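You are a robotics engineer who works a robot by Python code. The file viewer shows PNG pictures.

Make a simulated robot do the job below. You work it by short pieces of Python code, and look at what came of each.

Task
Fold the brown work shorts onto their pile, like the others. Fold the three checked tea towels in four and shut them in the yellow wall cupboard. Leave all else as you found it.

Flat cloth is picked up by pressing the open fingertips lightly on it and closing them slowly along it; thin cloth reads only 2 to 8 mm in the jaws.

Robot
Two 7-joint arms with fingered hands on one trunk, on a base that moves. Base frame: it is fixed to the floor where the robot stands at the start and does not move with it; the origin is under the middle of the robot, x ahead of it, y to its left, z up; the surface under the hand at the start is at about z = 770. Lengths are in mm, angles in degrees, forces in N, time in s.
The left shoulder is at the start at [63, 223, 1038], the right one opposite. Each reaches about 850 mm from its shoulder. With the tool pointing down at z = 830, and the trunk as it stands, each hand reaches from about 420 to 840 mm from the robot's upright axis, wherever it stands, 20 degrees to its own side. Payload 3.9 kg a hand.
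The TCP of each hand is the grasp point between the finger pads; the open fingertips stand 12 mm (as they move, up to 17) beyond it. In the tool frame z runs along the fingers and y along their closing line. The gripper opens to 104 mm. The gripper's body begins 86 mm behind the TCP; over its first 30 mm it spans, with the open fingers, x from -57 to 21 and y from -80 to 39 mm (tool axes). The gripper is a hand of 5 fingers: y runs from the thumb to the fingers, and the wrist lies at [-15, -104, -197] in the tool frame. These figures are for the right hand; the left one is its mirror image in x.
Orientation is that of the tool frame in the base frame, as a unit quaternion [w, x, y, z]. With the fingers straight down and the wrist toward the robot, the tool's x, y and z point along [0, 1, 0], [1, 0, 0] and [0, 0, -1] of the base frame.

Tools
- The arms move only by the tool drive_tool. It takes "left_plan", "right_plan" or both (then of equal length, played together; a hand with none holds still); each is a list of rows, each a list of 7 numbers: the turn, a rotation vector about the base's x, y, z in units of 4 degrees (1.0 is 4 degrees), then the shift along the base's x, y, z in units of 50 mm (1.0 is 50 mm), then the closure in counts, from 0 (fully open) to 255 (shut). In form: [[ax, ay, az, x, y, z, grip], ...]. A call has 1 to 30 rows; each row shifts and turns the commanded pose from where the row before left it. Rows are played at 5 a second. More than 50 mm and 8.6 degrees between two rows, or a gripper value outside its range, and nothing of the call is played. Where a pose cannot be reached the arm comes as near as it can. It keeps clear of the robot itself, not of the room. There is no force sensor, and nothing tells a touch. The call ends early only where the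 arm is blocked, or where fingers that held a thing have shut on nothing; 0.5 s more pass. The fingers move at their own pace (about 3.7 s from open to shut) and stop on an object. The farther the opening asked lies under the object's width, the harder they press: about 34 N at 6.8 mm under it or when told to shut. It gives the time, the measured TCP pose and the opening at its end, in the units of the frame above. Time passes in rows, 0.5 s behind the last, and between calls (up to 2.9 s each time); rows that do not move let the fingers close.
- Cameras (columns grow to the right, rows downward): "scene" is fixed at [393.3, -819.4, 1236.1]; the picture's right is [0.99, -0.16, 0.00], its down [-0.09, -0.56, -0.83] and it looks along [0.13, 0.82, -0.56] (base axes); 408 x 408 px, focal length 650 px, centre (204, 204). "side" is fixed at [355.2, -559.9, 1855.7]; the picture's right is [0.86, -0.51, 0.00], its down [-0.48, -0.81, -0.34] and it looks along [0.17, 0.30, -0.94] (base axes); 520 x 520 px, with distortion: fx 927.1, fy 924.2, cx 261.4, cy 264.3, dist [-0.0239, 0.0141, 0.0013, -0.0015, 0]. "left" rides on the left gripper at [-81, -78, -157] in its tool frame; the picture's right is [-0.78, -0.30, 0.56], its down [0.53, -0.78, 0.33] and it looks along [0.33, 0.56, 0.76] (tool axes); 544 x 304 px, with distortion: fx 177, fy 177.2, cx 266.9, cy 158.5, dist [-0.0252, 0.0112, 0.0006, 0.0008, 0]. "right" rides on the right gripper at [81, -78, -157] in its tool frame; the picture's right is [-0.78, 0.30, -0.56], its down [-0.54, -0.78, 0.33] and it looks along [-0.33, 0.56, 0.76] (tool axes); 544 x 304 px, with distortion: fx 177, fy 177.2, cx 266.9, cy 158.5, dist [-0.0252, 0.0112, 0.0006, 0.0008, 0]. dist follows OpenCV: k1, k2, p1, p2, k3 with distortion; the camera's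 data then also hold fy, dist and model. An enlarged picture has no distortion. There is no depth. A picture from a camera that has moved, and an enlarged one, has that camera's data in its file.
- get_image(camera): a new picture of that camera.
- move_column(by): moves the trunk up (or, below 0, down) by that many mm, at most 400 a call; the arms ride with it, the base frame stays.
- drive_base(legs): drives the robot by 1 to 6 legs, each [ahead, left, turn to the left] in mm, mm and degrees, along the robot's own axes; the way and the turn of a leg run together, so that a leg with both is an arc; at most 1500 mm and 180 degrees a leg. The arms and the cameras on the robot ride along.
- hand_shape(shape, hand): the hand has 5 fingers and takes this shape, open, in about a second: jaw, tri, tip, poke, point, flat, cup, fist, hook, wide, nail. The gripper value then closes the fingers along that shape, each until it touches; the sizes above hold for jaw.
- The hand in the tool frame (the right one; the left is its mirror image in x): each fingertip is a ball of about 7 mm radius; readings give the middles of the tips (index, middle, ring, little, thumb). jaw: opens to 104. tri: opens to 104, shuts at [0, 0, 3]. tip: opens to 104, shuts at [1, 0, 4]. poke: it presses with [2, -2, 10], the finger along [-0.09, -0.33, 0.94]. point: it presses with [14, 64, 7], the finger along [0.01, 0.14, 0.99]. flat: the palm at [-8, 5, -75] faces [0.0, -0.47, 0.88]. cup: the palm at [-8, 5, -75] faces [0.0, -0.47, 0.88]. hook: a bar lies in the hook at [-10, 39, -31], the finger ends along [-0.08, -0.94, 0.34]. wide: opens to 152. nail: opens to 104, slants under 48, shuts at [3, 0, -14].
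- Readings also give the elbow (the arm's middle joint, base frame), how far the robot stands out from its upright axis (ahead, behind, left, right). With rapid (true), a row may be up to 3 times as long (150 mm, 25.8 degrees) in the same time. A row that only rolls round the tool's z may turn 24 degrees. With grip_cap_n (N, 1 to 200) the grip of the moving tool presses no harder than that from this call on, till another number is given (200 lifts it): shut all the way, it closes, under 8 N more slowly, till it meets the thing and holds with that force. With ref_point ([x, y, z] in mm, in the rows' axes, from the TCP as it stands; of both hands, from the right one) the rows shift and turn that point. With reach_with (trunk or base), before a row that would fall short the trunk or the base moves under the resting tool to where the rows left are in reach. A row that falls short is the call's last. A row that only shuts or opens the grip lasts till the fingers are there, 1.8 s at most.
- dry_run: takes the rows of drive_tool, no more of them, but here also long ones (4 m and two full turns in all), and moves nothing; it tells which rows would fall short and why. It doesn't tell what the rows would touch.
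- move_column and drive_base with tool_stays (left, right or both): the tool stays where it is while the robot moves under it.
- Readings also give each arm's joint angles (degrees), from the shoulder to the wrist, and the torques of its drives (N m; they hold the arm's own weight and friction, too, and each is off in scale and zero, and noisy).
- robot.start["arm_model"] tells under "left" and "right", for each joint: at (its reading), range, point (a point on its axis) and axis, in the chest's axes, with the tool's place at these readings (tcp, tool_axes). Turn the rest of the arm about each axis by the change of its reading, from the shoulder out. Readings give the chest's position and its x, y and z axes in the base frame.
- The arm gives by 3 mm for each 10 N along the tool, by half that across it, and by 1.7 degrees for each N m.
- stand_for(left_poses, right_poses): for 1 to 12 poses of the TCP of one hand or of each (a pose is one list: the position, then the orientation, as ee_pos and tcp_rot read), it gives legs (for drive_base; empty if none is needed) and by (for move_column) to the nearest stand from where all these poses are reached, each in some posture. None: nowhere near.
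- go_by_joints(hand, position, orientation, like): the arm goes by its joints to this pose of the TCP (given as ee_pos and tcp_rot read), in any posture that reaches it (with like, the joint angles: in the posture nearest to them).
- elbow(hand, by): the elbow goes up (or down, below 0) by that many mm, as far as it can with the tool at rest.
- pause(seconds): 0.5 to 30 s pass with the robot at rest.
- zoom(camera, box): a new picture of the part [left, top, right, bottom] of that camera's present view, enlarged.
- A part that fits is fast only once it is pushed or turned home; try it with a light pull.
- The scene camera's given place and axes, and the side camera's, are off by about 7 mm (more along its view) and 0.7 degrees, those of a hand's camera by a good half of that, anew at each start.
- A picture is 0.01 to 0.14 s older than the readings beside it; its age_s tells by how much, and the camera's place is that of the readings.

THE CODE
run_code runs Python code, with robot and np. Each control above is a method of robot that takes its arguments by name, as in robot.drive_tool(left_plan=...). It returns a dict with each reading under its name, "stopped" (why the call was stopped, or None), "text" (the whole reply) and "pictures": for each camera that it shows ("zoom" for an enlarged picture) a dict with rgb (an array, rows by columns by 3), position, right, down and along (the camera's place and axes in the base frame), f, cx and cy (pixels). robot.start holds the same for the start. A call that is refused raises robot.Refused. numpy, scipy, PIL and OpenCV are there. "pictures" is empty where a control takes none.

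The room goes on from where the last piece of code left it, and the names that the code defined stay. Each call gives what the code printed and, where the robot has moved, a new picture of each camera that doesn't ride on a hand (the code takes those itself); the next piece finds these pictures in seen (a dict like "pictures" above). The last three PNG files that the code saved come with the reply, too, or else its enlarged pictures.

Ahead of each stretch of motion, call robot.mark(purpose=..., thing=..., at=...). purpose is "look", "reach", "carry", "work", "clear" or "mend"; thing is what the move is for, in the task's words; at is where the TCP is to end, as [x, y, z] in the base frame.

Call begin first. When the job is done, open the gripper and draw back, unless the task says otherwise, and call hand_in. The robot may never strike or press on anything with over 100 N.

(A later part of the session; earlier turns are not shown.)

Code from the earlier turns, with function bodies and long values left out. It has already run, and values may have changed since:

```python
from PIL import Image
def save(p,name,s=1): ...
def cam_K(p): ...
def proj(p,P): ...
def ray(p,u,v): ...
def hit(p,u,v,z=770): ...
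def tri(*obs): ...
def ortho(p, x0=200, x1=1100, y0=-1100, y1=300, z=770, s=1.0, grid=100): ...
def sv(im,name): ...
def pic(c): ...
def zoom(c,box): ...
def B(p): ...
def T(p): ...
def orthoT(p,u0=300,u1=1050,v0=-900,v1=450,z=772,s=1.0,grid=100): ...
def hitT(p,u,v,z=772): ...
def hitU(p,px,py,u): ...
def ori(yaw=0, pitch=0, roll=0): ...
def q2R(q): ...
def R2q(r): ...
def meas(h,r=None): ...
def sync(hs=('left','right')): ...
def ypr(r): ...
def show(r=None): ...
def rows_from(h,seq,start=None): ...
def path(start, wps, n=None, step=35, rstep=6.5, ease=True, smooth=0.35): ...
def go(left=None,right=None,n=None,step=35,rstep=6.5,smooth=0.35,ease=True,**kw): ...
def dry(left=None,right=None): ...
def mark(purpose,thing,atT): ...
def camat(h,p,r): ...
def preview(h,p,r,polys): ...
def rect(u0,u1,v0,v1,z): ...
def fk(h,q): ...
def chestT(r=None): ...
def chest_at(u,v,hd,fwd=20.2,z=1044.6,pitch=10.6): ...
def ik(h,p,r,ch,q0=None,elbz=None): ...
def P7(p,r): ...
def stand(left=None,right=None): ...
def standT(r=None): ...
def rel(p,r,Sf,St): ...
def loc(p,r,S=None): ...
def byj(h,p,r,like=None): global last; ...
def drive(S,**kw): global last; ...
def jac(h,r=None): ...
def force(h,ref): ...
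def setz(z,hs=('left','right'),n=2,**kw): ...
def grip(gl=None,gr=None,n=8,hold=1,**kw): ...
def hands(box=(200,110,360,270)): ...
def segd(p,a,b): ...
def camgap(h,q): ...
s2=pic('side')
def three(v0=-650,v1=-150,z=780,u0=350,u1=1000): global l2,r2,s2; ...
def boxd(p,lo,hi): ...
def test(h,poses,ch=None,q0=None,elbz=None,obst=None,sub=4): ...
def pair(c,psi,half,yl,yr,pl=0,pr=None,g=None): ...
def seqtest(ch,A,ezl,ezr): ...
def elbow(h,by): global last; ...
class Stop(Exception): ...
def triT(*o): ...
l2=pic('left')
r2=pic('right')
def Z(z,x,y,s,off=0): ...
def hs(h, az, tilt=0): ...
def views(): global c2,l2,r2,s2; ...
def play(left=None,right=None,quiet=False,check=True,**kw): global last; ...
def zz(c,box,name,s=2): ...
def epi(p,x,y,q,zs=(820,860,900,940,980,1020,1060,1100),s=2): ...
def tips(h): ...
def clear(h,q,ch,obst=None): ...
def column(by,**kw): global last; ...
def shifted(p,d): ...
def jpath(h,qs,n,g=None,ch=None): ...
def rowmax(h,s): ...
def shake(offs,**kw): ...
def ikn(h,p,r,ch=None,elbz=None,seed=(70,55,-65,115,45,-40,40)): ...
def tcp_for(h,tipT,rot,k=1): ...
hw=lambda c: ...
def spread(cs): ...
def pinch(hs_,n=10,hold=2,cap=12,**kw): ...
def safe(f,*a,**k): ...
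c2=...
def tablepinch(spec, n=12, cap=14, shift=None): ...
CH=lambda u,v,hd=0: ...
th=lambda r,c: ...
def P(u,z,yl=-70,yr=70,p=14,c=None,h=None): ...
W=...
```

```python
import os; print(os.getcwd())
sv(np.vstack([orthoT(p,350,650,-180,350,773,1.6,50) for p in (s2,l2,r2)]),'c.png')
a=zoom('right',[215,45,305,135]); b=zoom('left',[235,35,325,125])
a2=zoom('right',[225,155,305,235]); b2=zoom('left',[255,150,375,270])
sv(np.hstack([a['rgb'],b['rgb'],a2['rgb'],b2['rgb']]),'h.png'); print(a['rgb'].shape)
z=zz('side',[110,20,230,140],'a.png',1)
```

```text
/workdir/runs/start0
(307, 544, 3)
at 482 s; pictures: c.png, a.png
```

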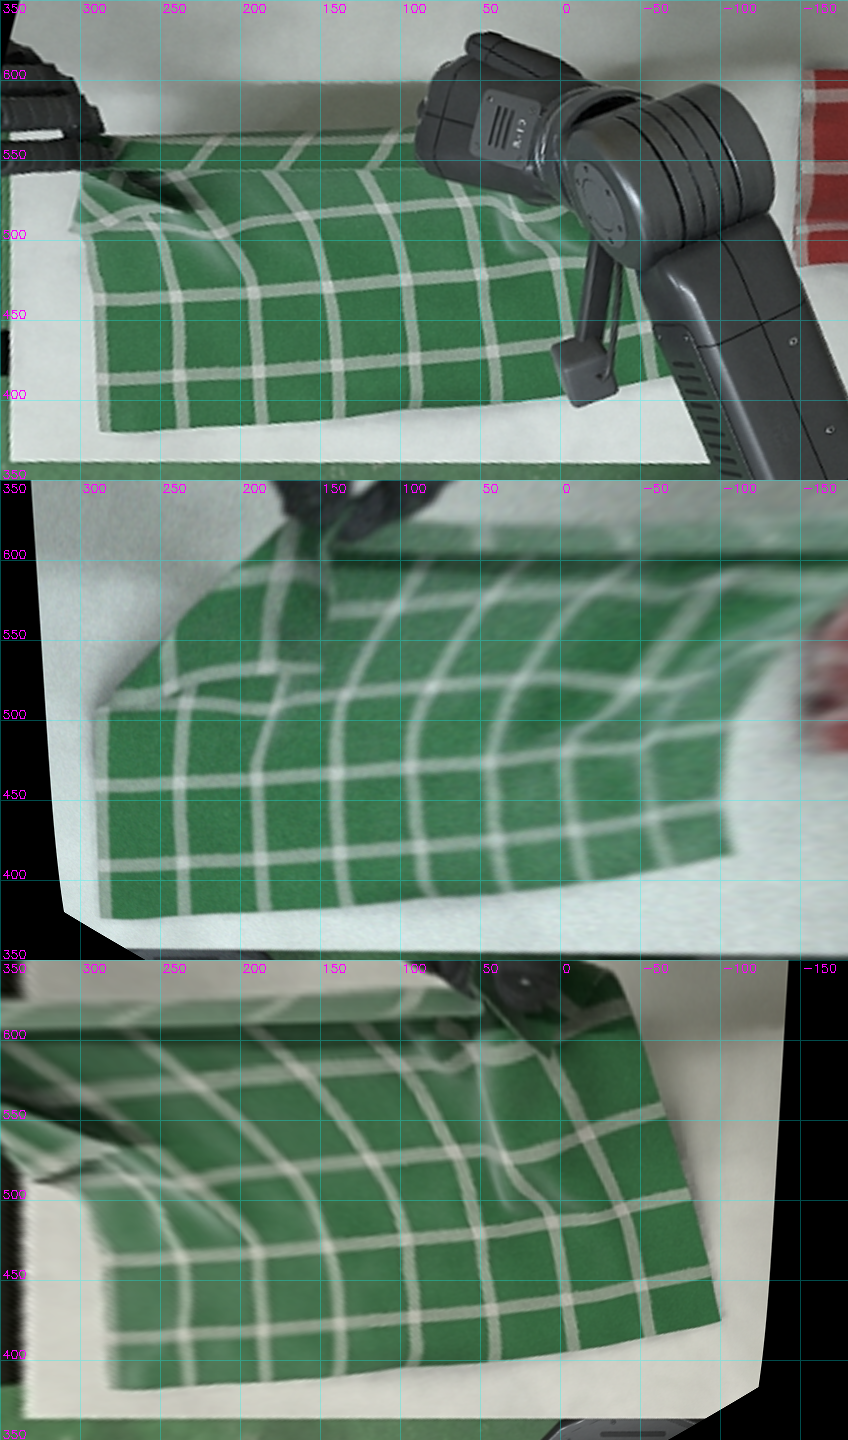

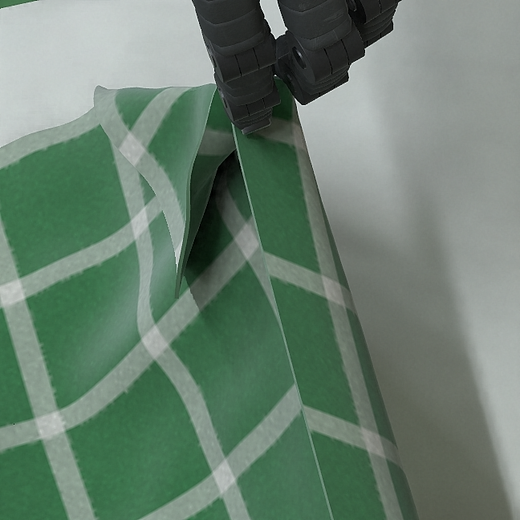

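```python
sv(np.vstack([np.hstack([a['rgb'],b['rgb']]),np.hstack([a2['rgb'],b2['rgb']])]),'h.png')
z=zz('scene',[160,80,280,260],'a.png',2)
```

```text
at 482 s; pictures: h.png, a.png
```

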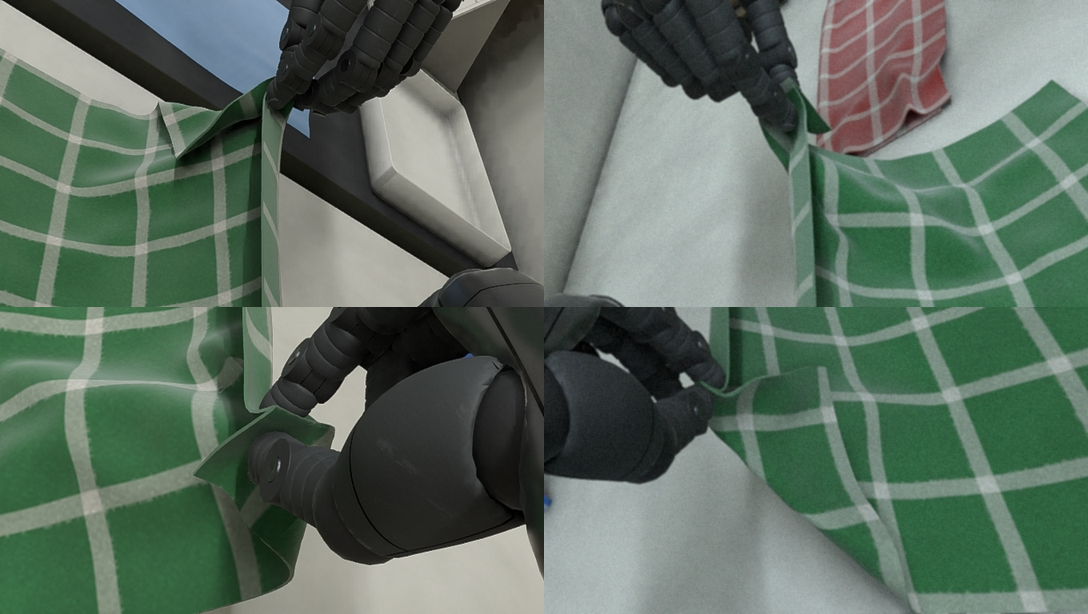

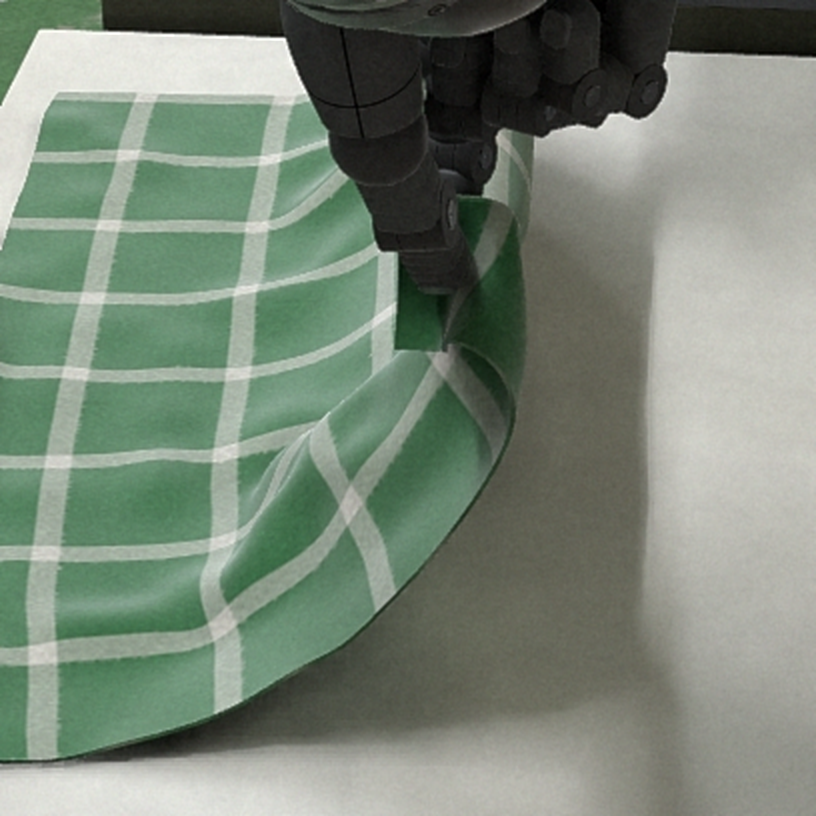

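```python
mark('work','green tea towel',(425,95,845))
L=[((500,230,880),ori(-78,7),255),((440,236,856),ori(-84,0),255)]
R=[((515,-31,878),ori(80,8),255),((466,-24,848),ori(88,4),255)]
test('left',L,ch=CH(-26.5,95.4)); test('right',R,ch=CH(-26.5,95.4))
safe(go,left=L,right=R,step=20)
views()
sv(np.hstack([np.array(Image.fromarray(s2['rgb']).resize((816,816),Image.LANCZOS)),np.array(Image.fromarray(c2['rgb']).resize((816,816),Image.LANCZOS))]),'c.png')
```

```text
l [500. 230. 880.] e 0.0 q [ 69.  41. -76.  78. 108. -55. -54.] elb [ 234.  520. 1092.] cam 99 cup/table [178 132]
   l [440. 236. 856.] e 0.0 q [ 69.  45. -81.  90. 101. -56. -49.] elb [ 218.  539. 1096.] cam 101 cup/table [221 118]
   r [515. -31. 878.] e 0.0 q [ 50.  26. -35.  72.  81. -79. -58.] elb [ 225. -259. 1002.] cam 80 cup/table [116 148]
   r [466. -24. 848.] e 0.0 q [ 45.  28. -38.  80.  81. -81. -59.] elb [ 206. -268.  987.] cam 76 cup/table [135 120]
t 484.1 stopped: None
  left [439.4 232.9 857.2] ypr [-83.7   0.3   0.3] w 1.8 err [-0.6 -3.1  1.2] elb [ 218.6  540.8 1101. ] q [ 69.9  45.8 -82.4  91.8 101.6 -54.4 -48.3]
  right [464.4 -22.6 848.8] ypr [88.1  4.4  0.2] w 8.2 err [-1.6  1.4  0.8] elb [ 206.4 -271.4  983. ] q [ 44.6  28.4 -37.6  81.6  80.5 -81.2 -58.1]
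  base [-26.4  95.4] 0.1 chest [ -44.6   95.8 1188.7] trunk [-304.0, 87.0]
at 484 s; pictures: scene, side, a.png, b.png, c.png
```

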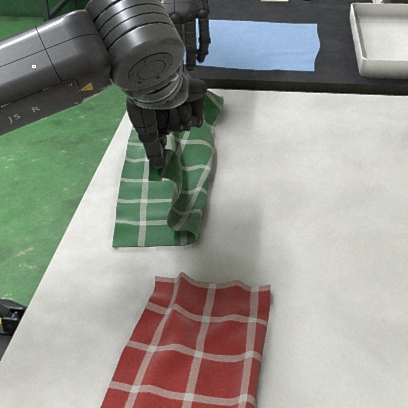

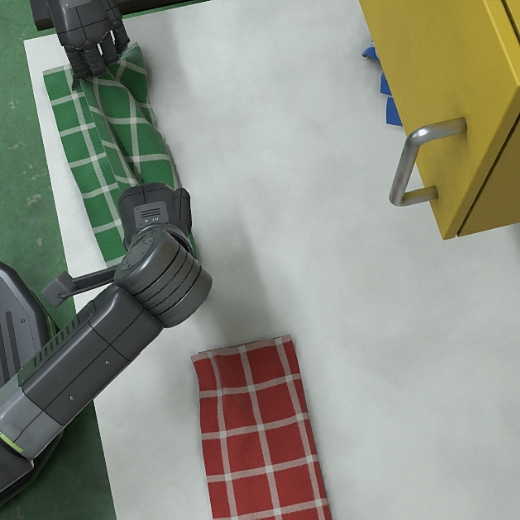

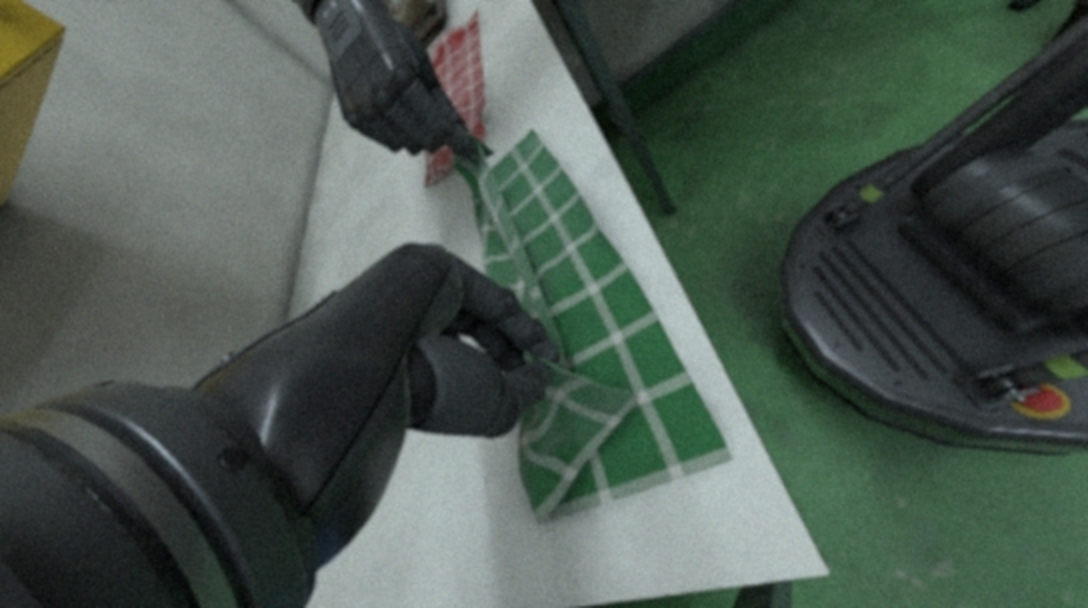

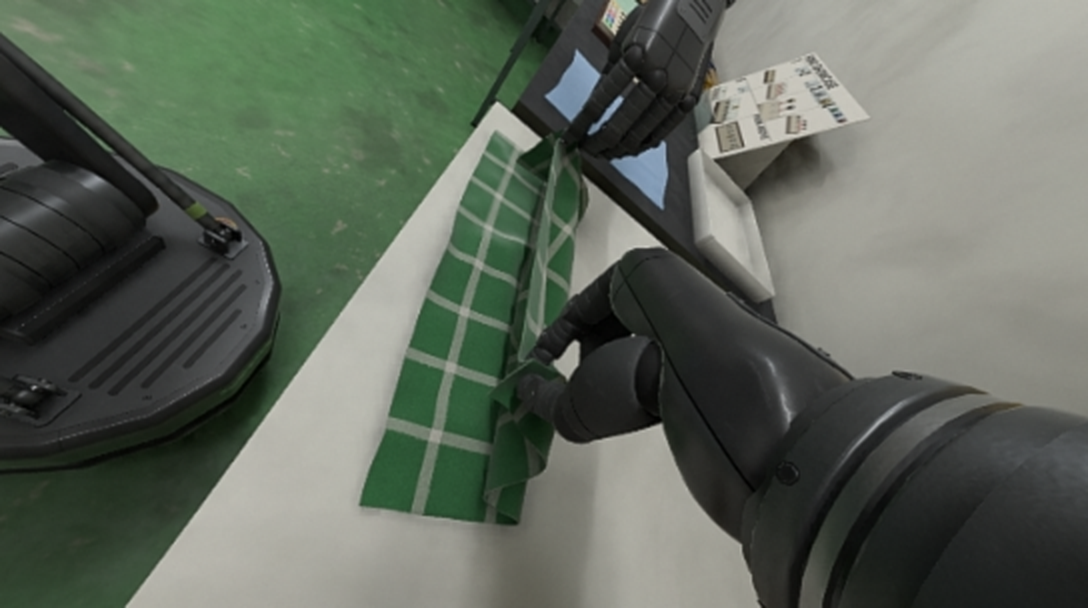

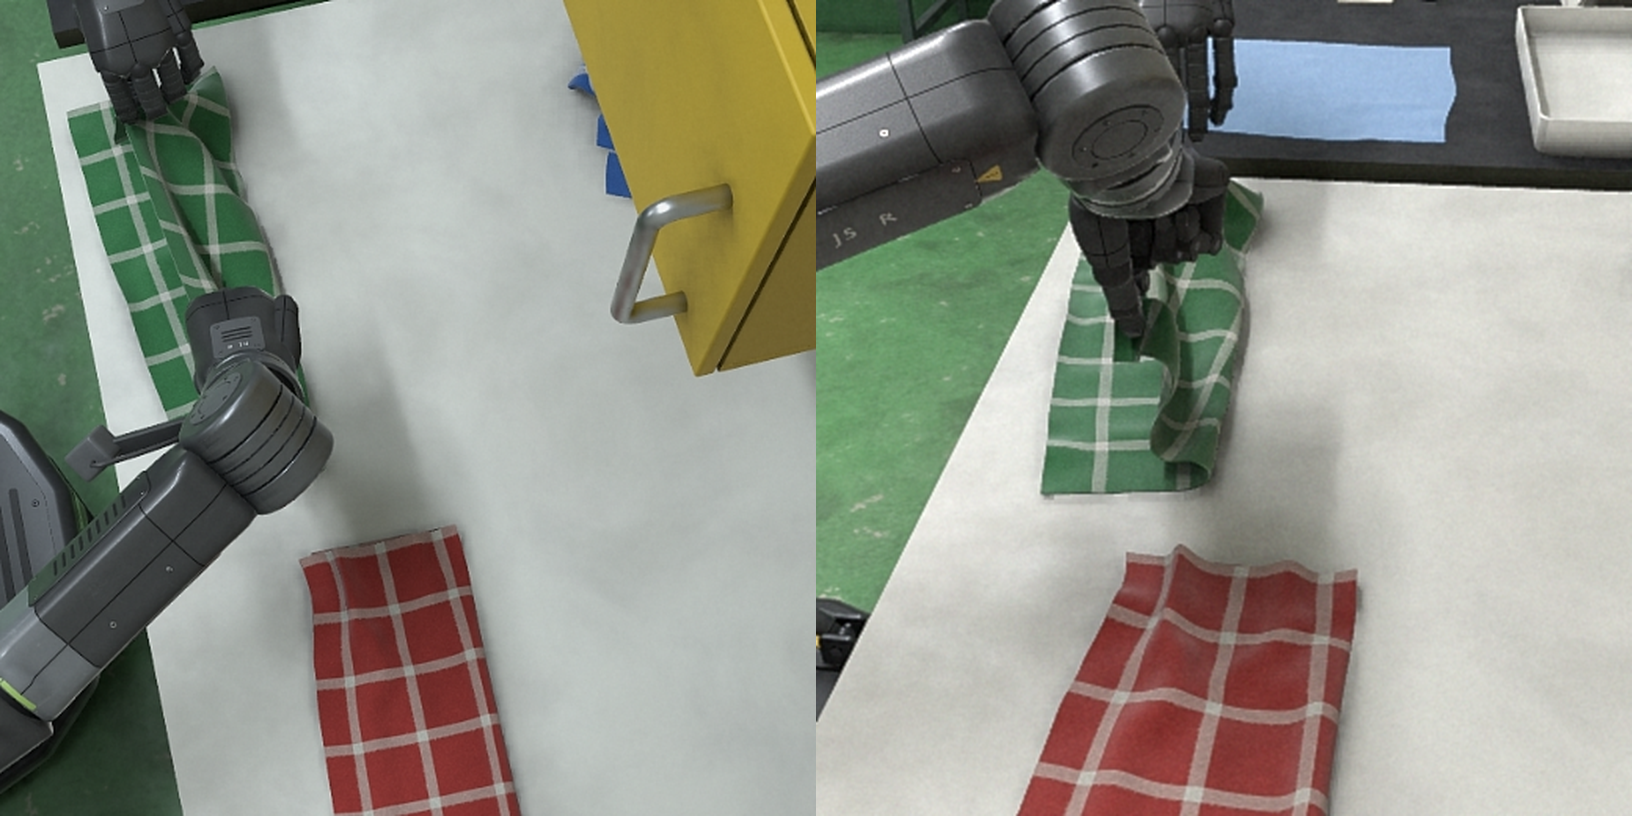

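```python
sv(np.vstack([orthoT(p,350,650,-180,350,780,1.6,50) for p in (s2,c2)]),'c.png')
z=zz('scene',[100,80,280,260],'a.png',2)
z2=zz('side',[30,20,280,290],'b.png',2)
```

```text
at 486 s; pictures: c.png, a.png, b.png
```

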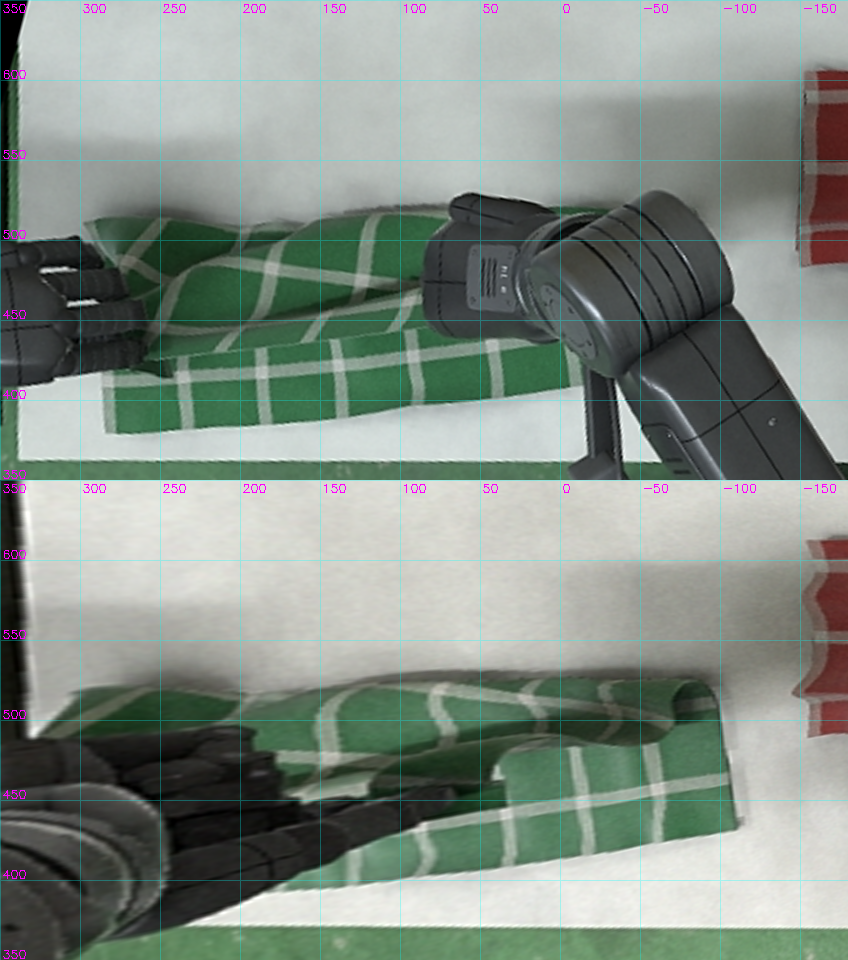

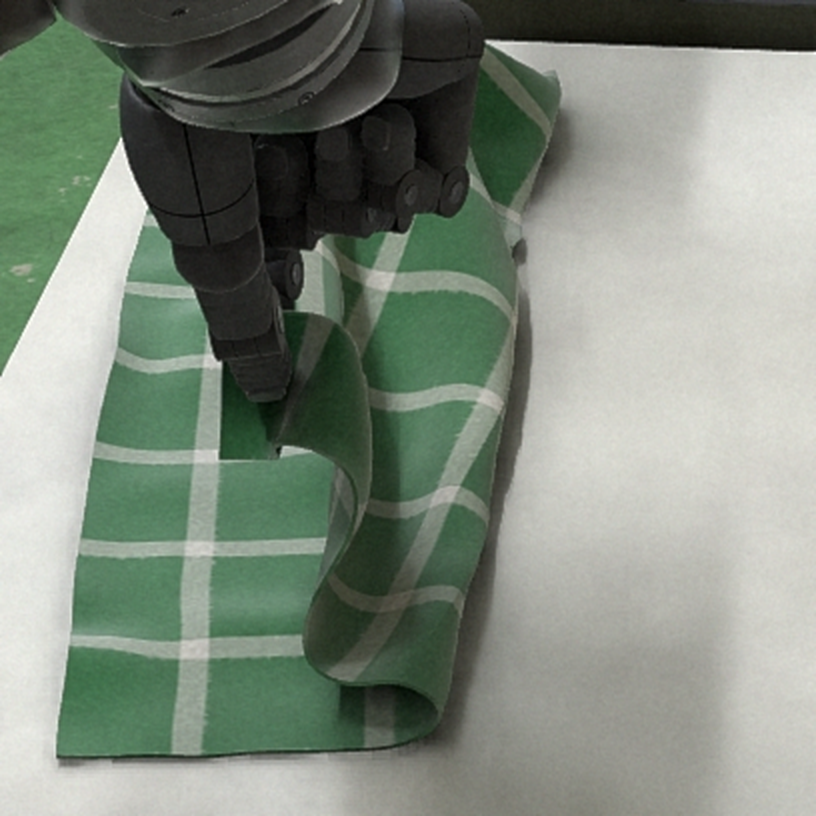

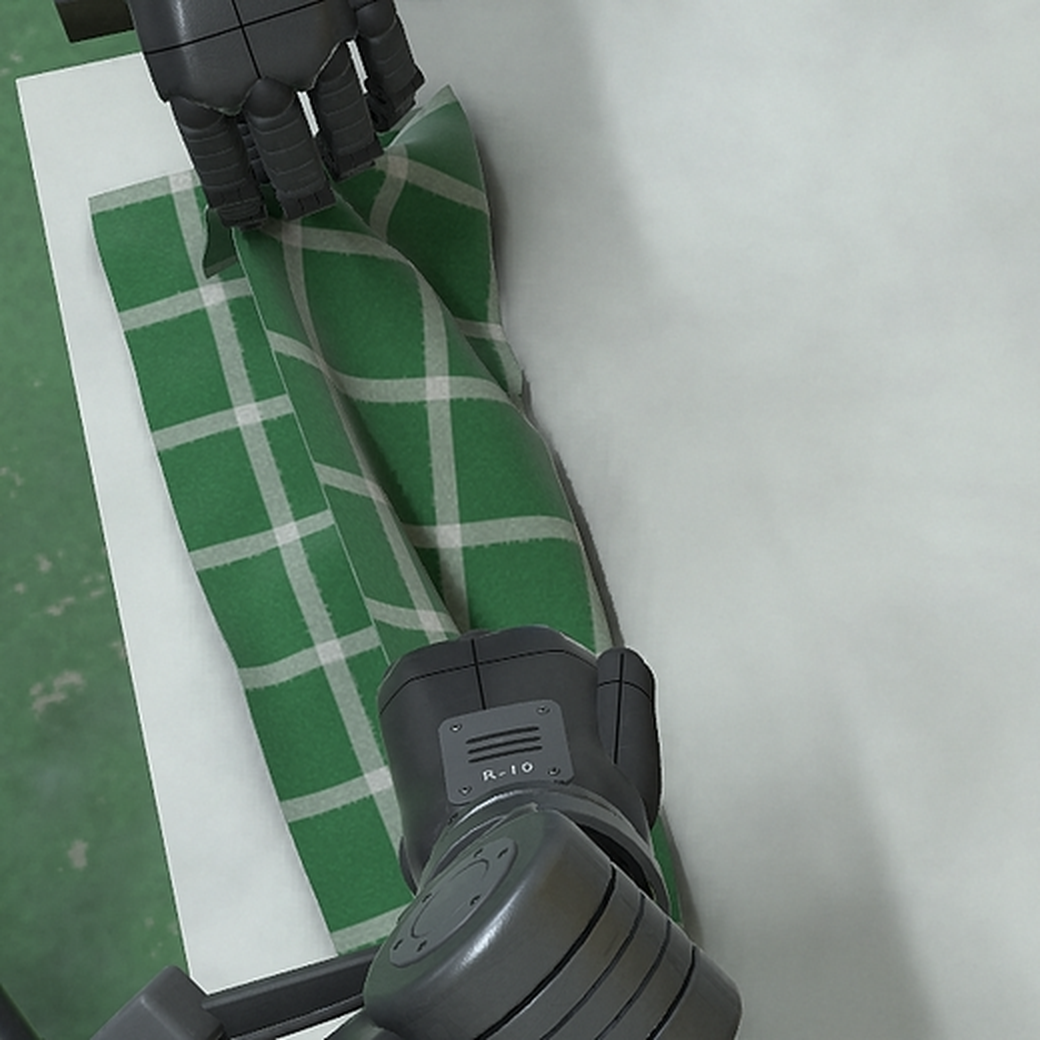

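```python
mark('mend','green tea towel',(590,110,840))
L=[((505,236,868),ori(-80,4),255),((562,238,845),ori(-76,8),255)]
R=[((540,-22,872),ori(84,8),255),((608,-19,838),ori(80,14),255)]
test('left',L,ch=CH(-26.5,95.4)); test('right',R,ch=CH(-26.5,95.4))
safe(go,left=L,right=R,step=22)
views()
sv(np.hstack([np.array(Image.fromarray(s2['rgb']).resize((816,816),Image.LANCZOS)),np.array(Image.fromarray(c2['rgb']).resize((816,816),Image.LANCZOS))]),'c.png')
```

```text
l [505. 236. 868.] e 0.0 q [ 70.  39. -78.  74. 108. -57. -57.] elb [ 242.  510. 1095.] cam 98 cup/table [207 122]
   l [562. 238. 845.] e 0.0 q [ 68.  30. -74.  54. 113. -58. -68.] elb [ 263.  467. 1078.] cam 94 cup/table [184  97]
   r [540. -22. 872.] e 0.0 q [ 55.  21. -36.  59.  82. -81. -67.] elb [ 250. -231. 1018.] cam 71 cup/table [ 96 128]
   r [608. -19. 838.] e 2.3 q [ 72.   6. -33.   7.  86. -74. -96.] elb [ 304. -147. 1093.] cam 69 cup/table [ 79 105]
t 488.4 stopped: None
  left [562.  235.9 845.8] ypr [-76.   8.   0.] w 1.8 err [ 0.  -2.1  0.8] elb [ 261.6  471.  1078. ] q [ 68.3  30.8 -74.2  56.5 112.5 -57.7 -67. ]
  right [607.9 -18.6 837.2] ypr [80.2 14.4  0.5] w 8.2 err [-0.1  0.4 -0.8] elb [ 302.8 -158.2 1080. ] q [ 69.3   7.3 -31.8  13.1  85.4 -75.6 -92.8]
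  base [-26.4  95.4] 0.1 chest [ -43.2   96.3 1189.6] trunk [-304.0, 87.0]
at 488 s; pictures: scene, side, a.png, b.png, c.png
```

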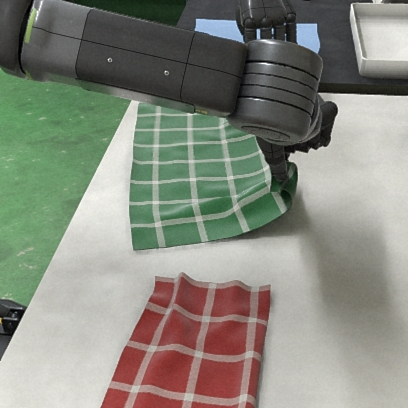

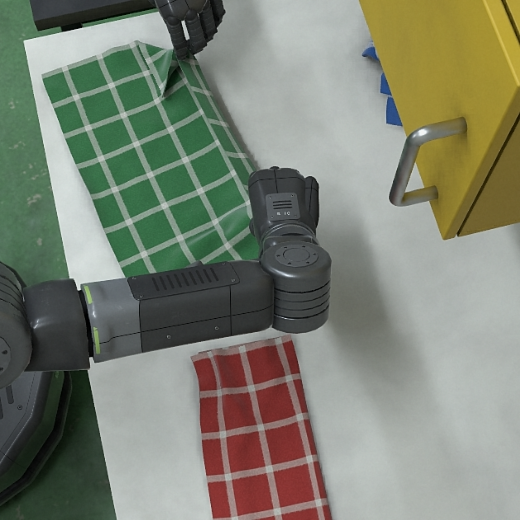

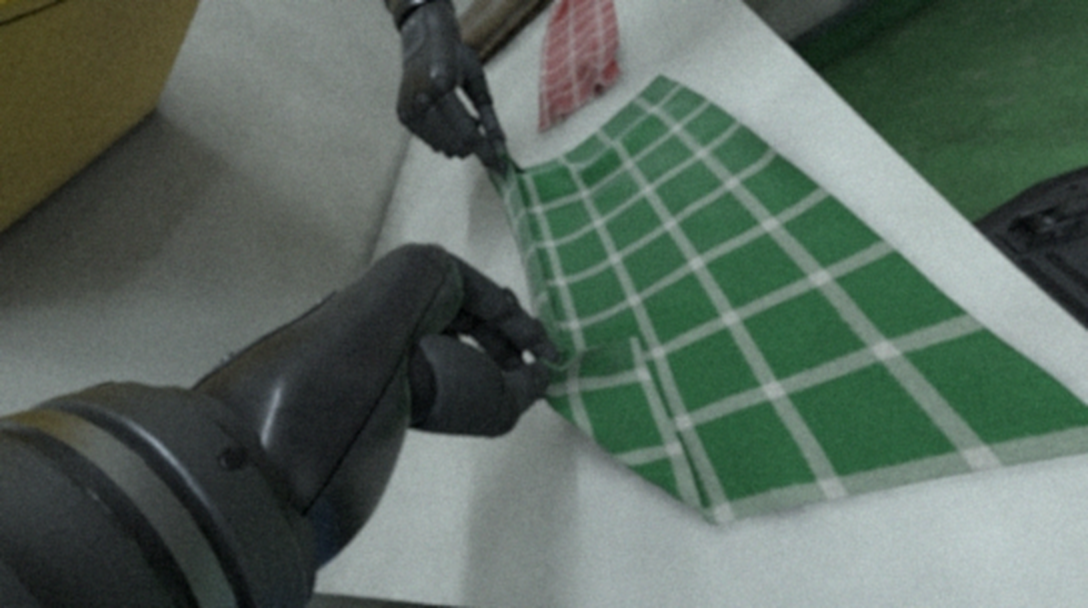

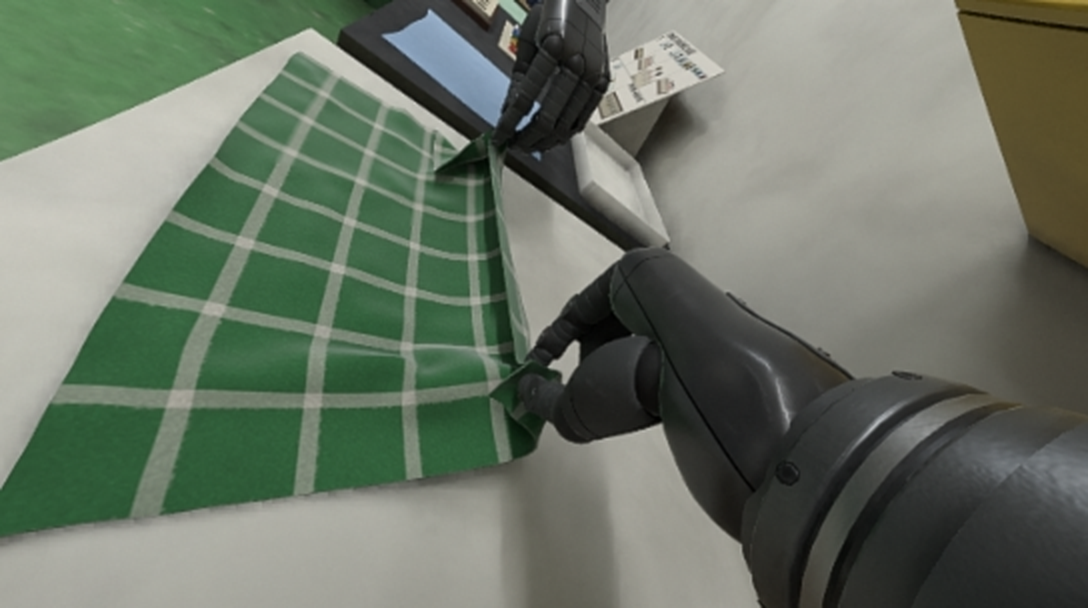

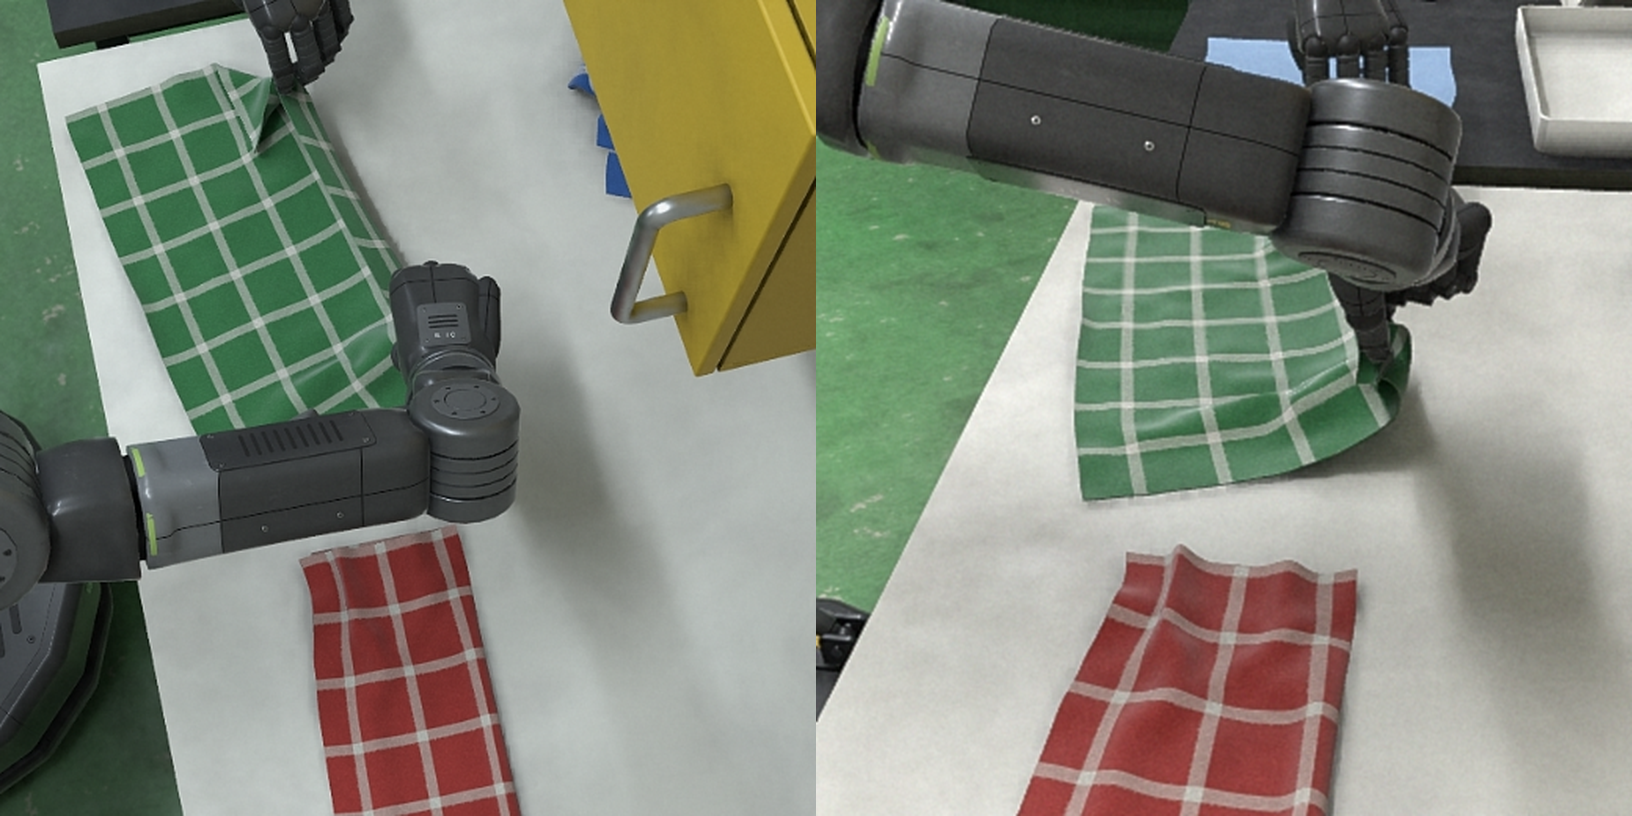

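```python
sv(np.vstack([orthoT(p,350,650,-180,350,773,1.6,50) for p in (s2,r2,c2)]),'c.png')
print('side', hitT(s2,65*520/816,118*520/816), 'scene',hitT(c2,(1084-816)/2,500/2))
print('left', hitT(l2,660/2,75/2))
print('right', hitT(r2,295/2,53/2))
print(tips('left'));print(tips('right'))
```

```text
side [376.7 283.3 772. ] scene [ 455.4 -104.   772. ]
left [ 443.5 -107.   772. ]
right [380.  269.4 772. ]
[[558.3 220.9 843.3]
 [574.4 231.3 845. ]
 [588.8 238.5 845.5]
 [605.2 243.2 858.4]
 [563.5 233.7 846.8]]
[[608.8  -7.9 836. ]
 [613.7 -35.7 894. ]
 [629.8 -44.3 899.2]
 [640.9 -48.4 904.6]
 [607.4 -24.2 834.3]]
at 488 s; pictures: c.png
```

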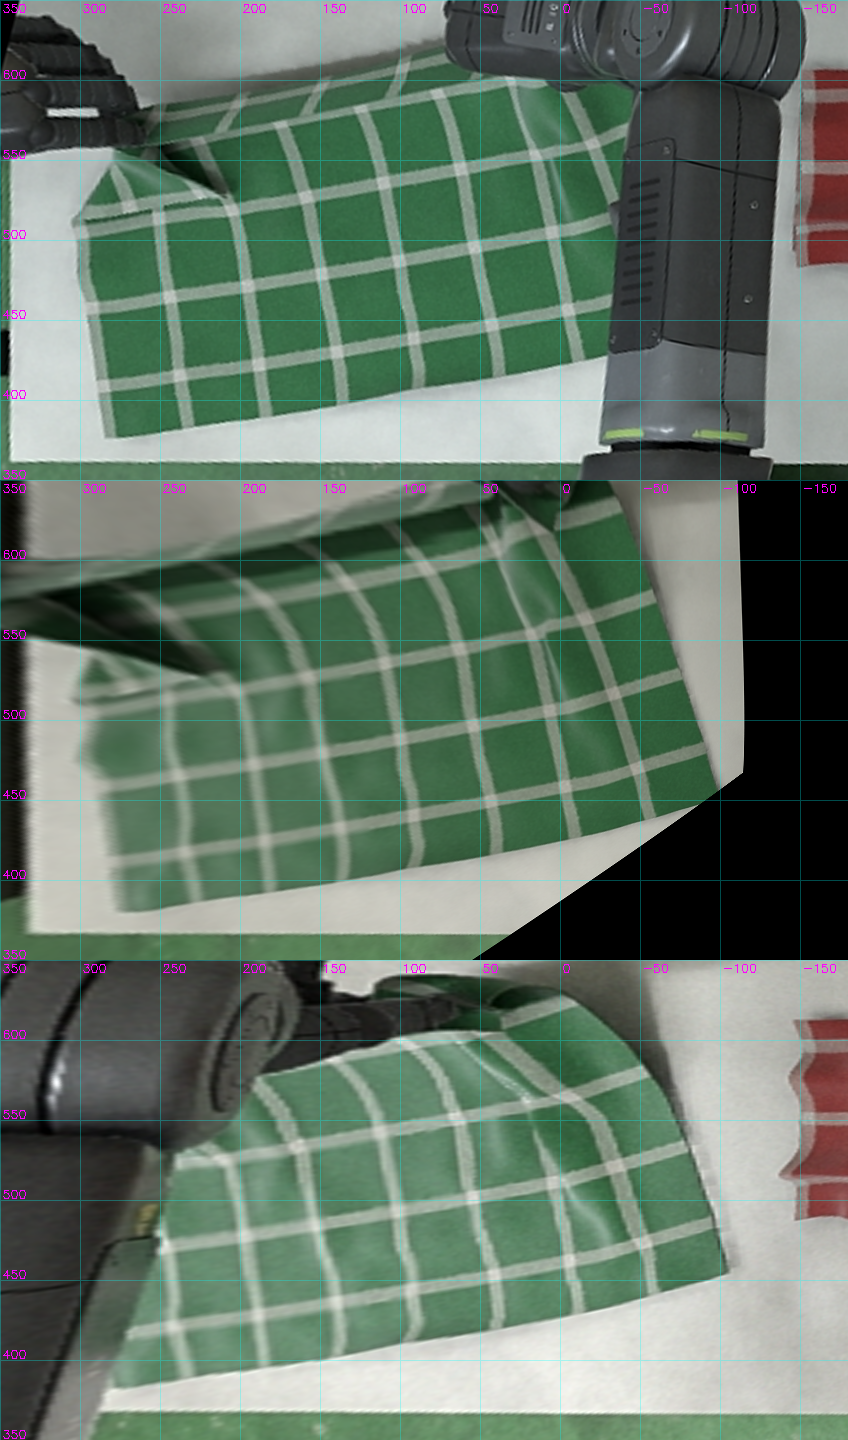

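```python
mark('work','green tea towel',(445,112,836))
L=[((490,240,848),ori(-86,0),255),((415,240,840),ori(-98,-10),255)]
R=[((545,-17,840),ori(88,8),255),((478,-14,832),ori(96,3),255)]
test('left',L,ch=CH(-26.5,95.4)); test('right',R,ch=CH(-26.5,95.4))
safe(go,left=L,right=R,step=20)
views()
sv(np.hstack([np.array(Image.fromarray(s2['rgb']).resize((816,816),Image.LANCZOS)),np.array(Image.fromarray(c2['rgb']).resize((816,816),Image.LANCZOS))]),'c.png')
```

```text
l [490. 240. 848.] e 0.0 q [ 70.  38. -80.  74. 106. -61. -61.] elb [ 245.  505. 1091.] cam 95 cup/table [193 103]
   l [415. 240. 840.] e 0.0 q [ 72.  42. -86.  91.  97. -64. -54.] elb [ 235.  523. 1103.] cam 95 cup/table [239 112]
   r [545. -17. 840.] e 0.0 q [ 56.  17. -36.  49.  82. -81. -76.] elb [ 259. -209. 1019.] cam 65 cup/table [ 83 107]
   r [478. -14. 832.] e 0.0 q [ 49.  23. -39.  70.  80. -85. -70.] elb [ 226. -241.  991.] cam 63 cup/table [108 104]
t 490.7 stopped: None
  left [415.  236.  842.1] ypr [-98.   -9.6   0.5] w 1.8 err [ 0.  -4.   2.1] elb [ 234.7  524.7 1104. ] q [ 72.1  42.1 -86.   93.   96.6 -63.4 -53.5]
  right [476.6 -12.3 832.5] ypr [96.   3.3  0.3] w 7.5 err [-1.4  1.7  0.5] elb [ 227.  -245.7  990. ] q [ 48.3  23.6 -40.   71.5  81.  -84.6 -68.5]
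  base [-26.5  95.4] 0.1 chest [ -44.6   95.9 1189.5] trunk [-304.0, 87.0]
at 491 s; pictures: scene, side, a.png, b.png, c.png
```

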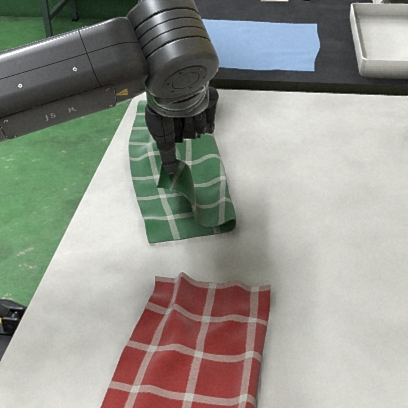

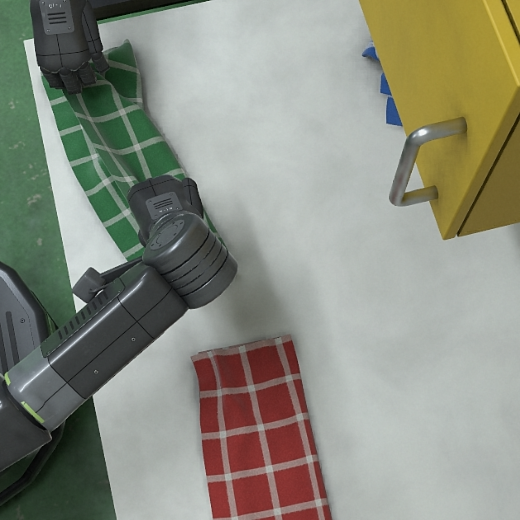

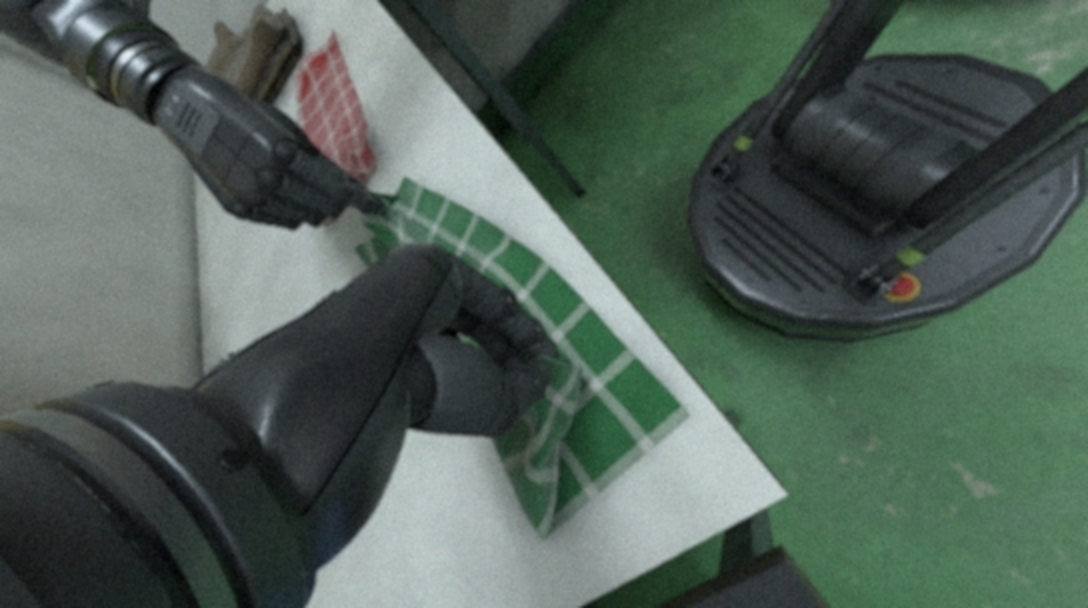

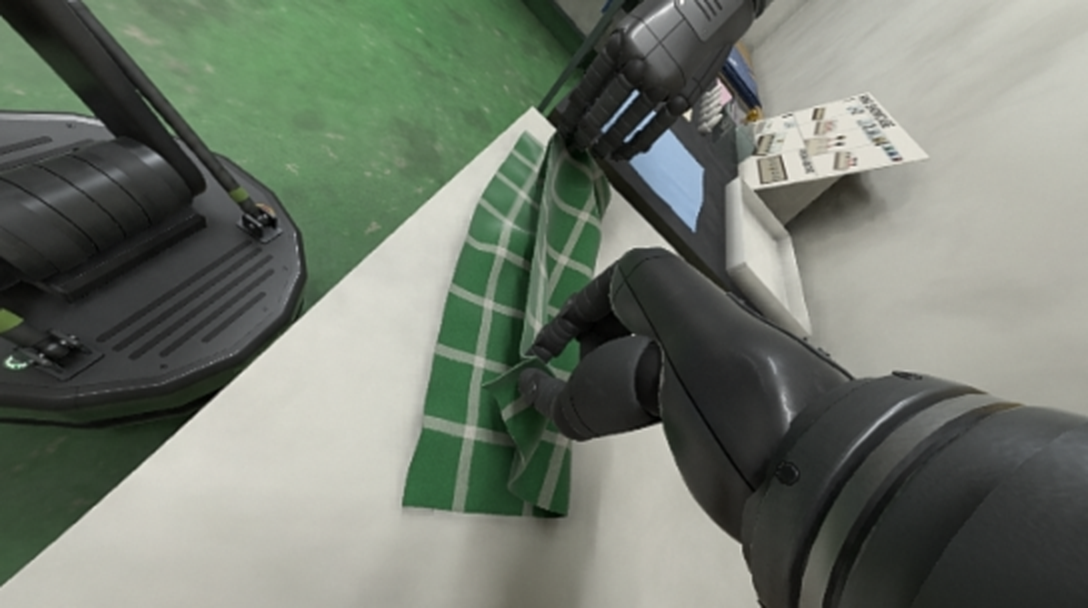

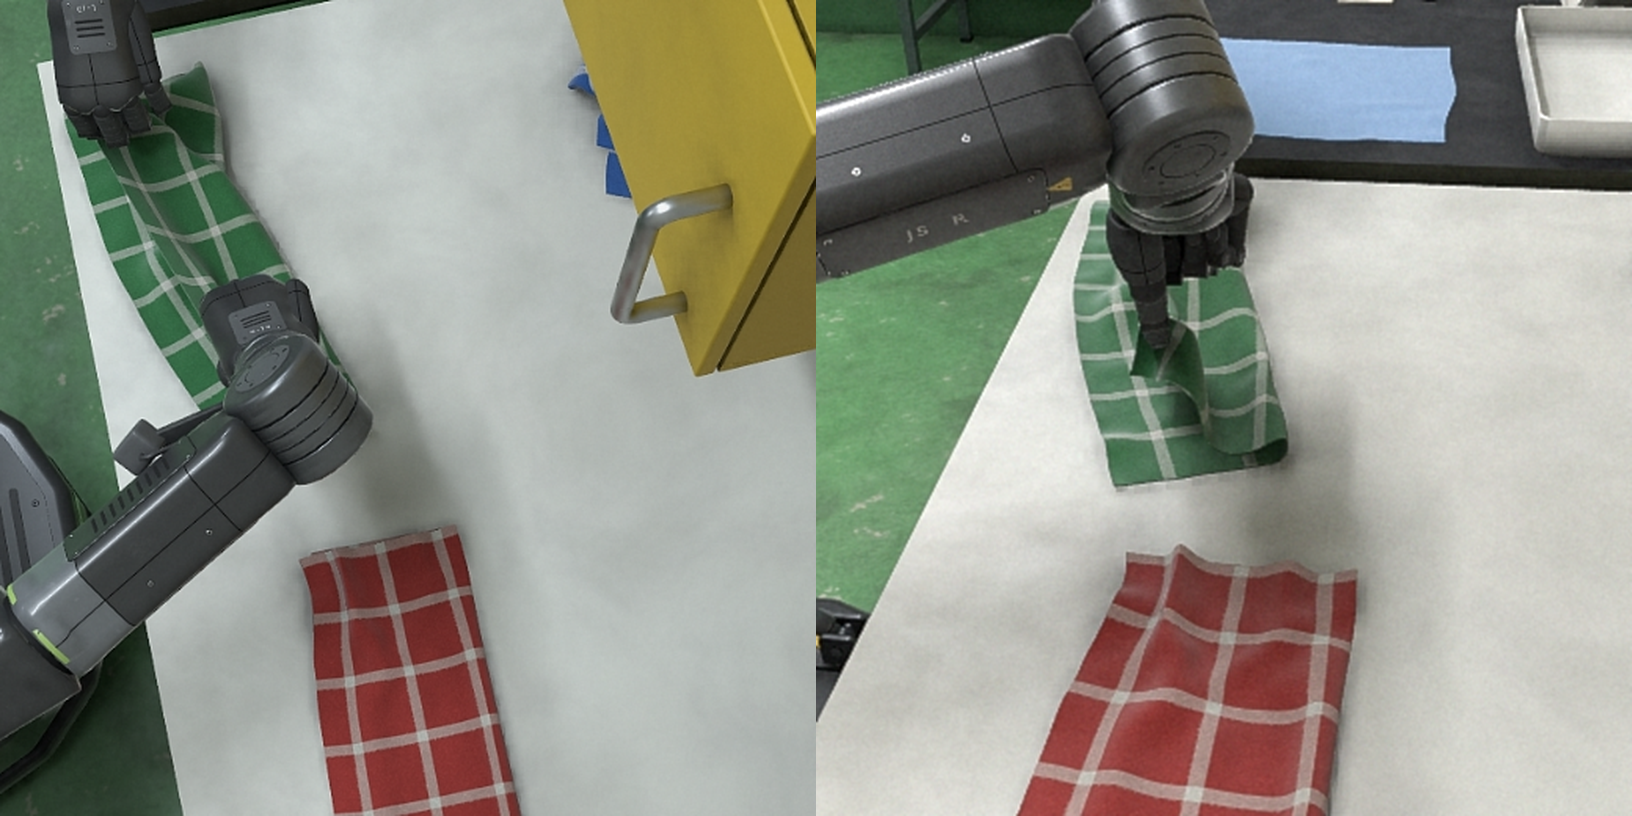

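```python
sv(np.vstack([orthoT(p,350,650,-180,350,775,1.6,50) for p in (s2,l2,r2)]),'c.png')
a=zoom('left',[225,150,355,280]); b=zoom('right',[235,45,325,135])
a2=zoom('right',[190,160,310,270]); b2=zoom('left',[170,80,260,150])
sv(np.vstack([np.hstack([a['rgb'],b['rgb']]),np.hstack([a2['rgb'],b2['rgb']])]),'h.png')
z=zz('scene',[110,100,270,260],'a.png',2)
```

```text
at 495 s; pictures: c.png, h.png, a.png
```

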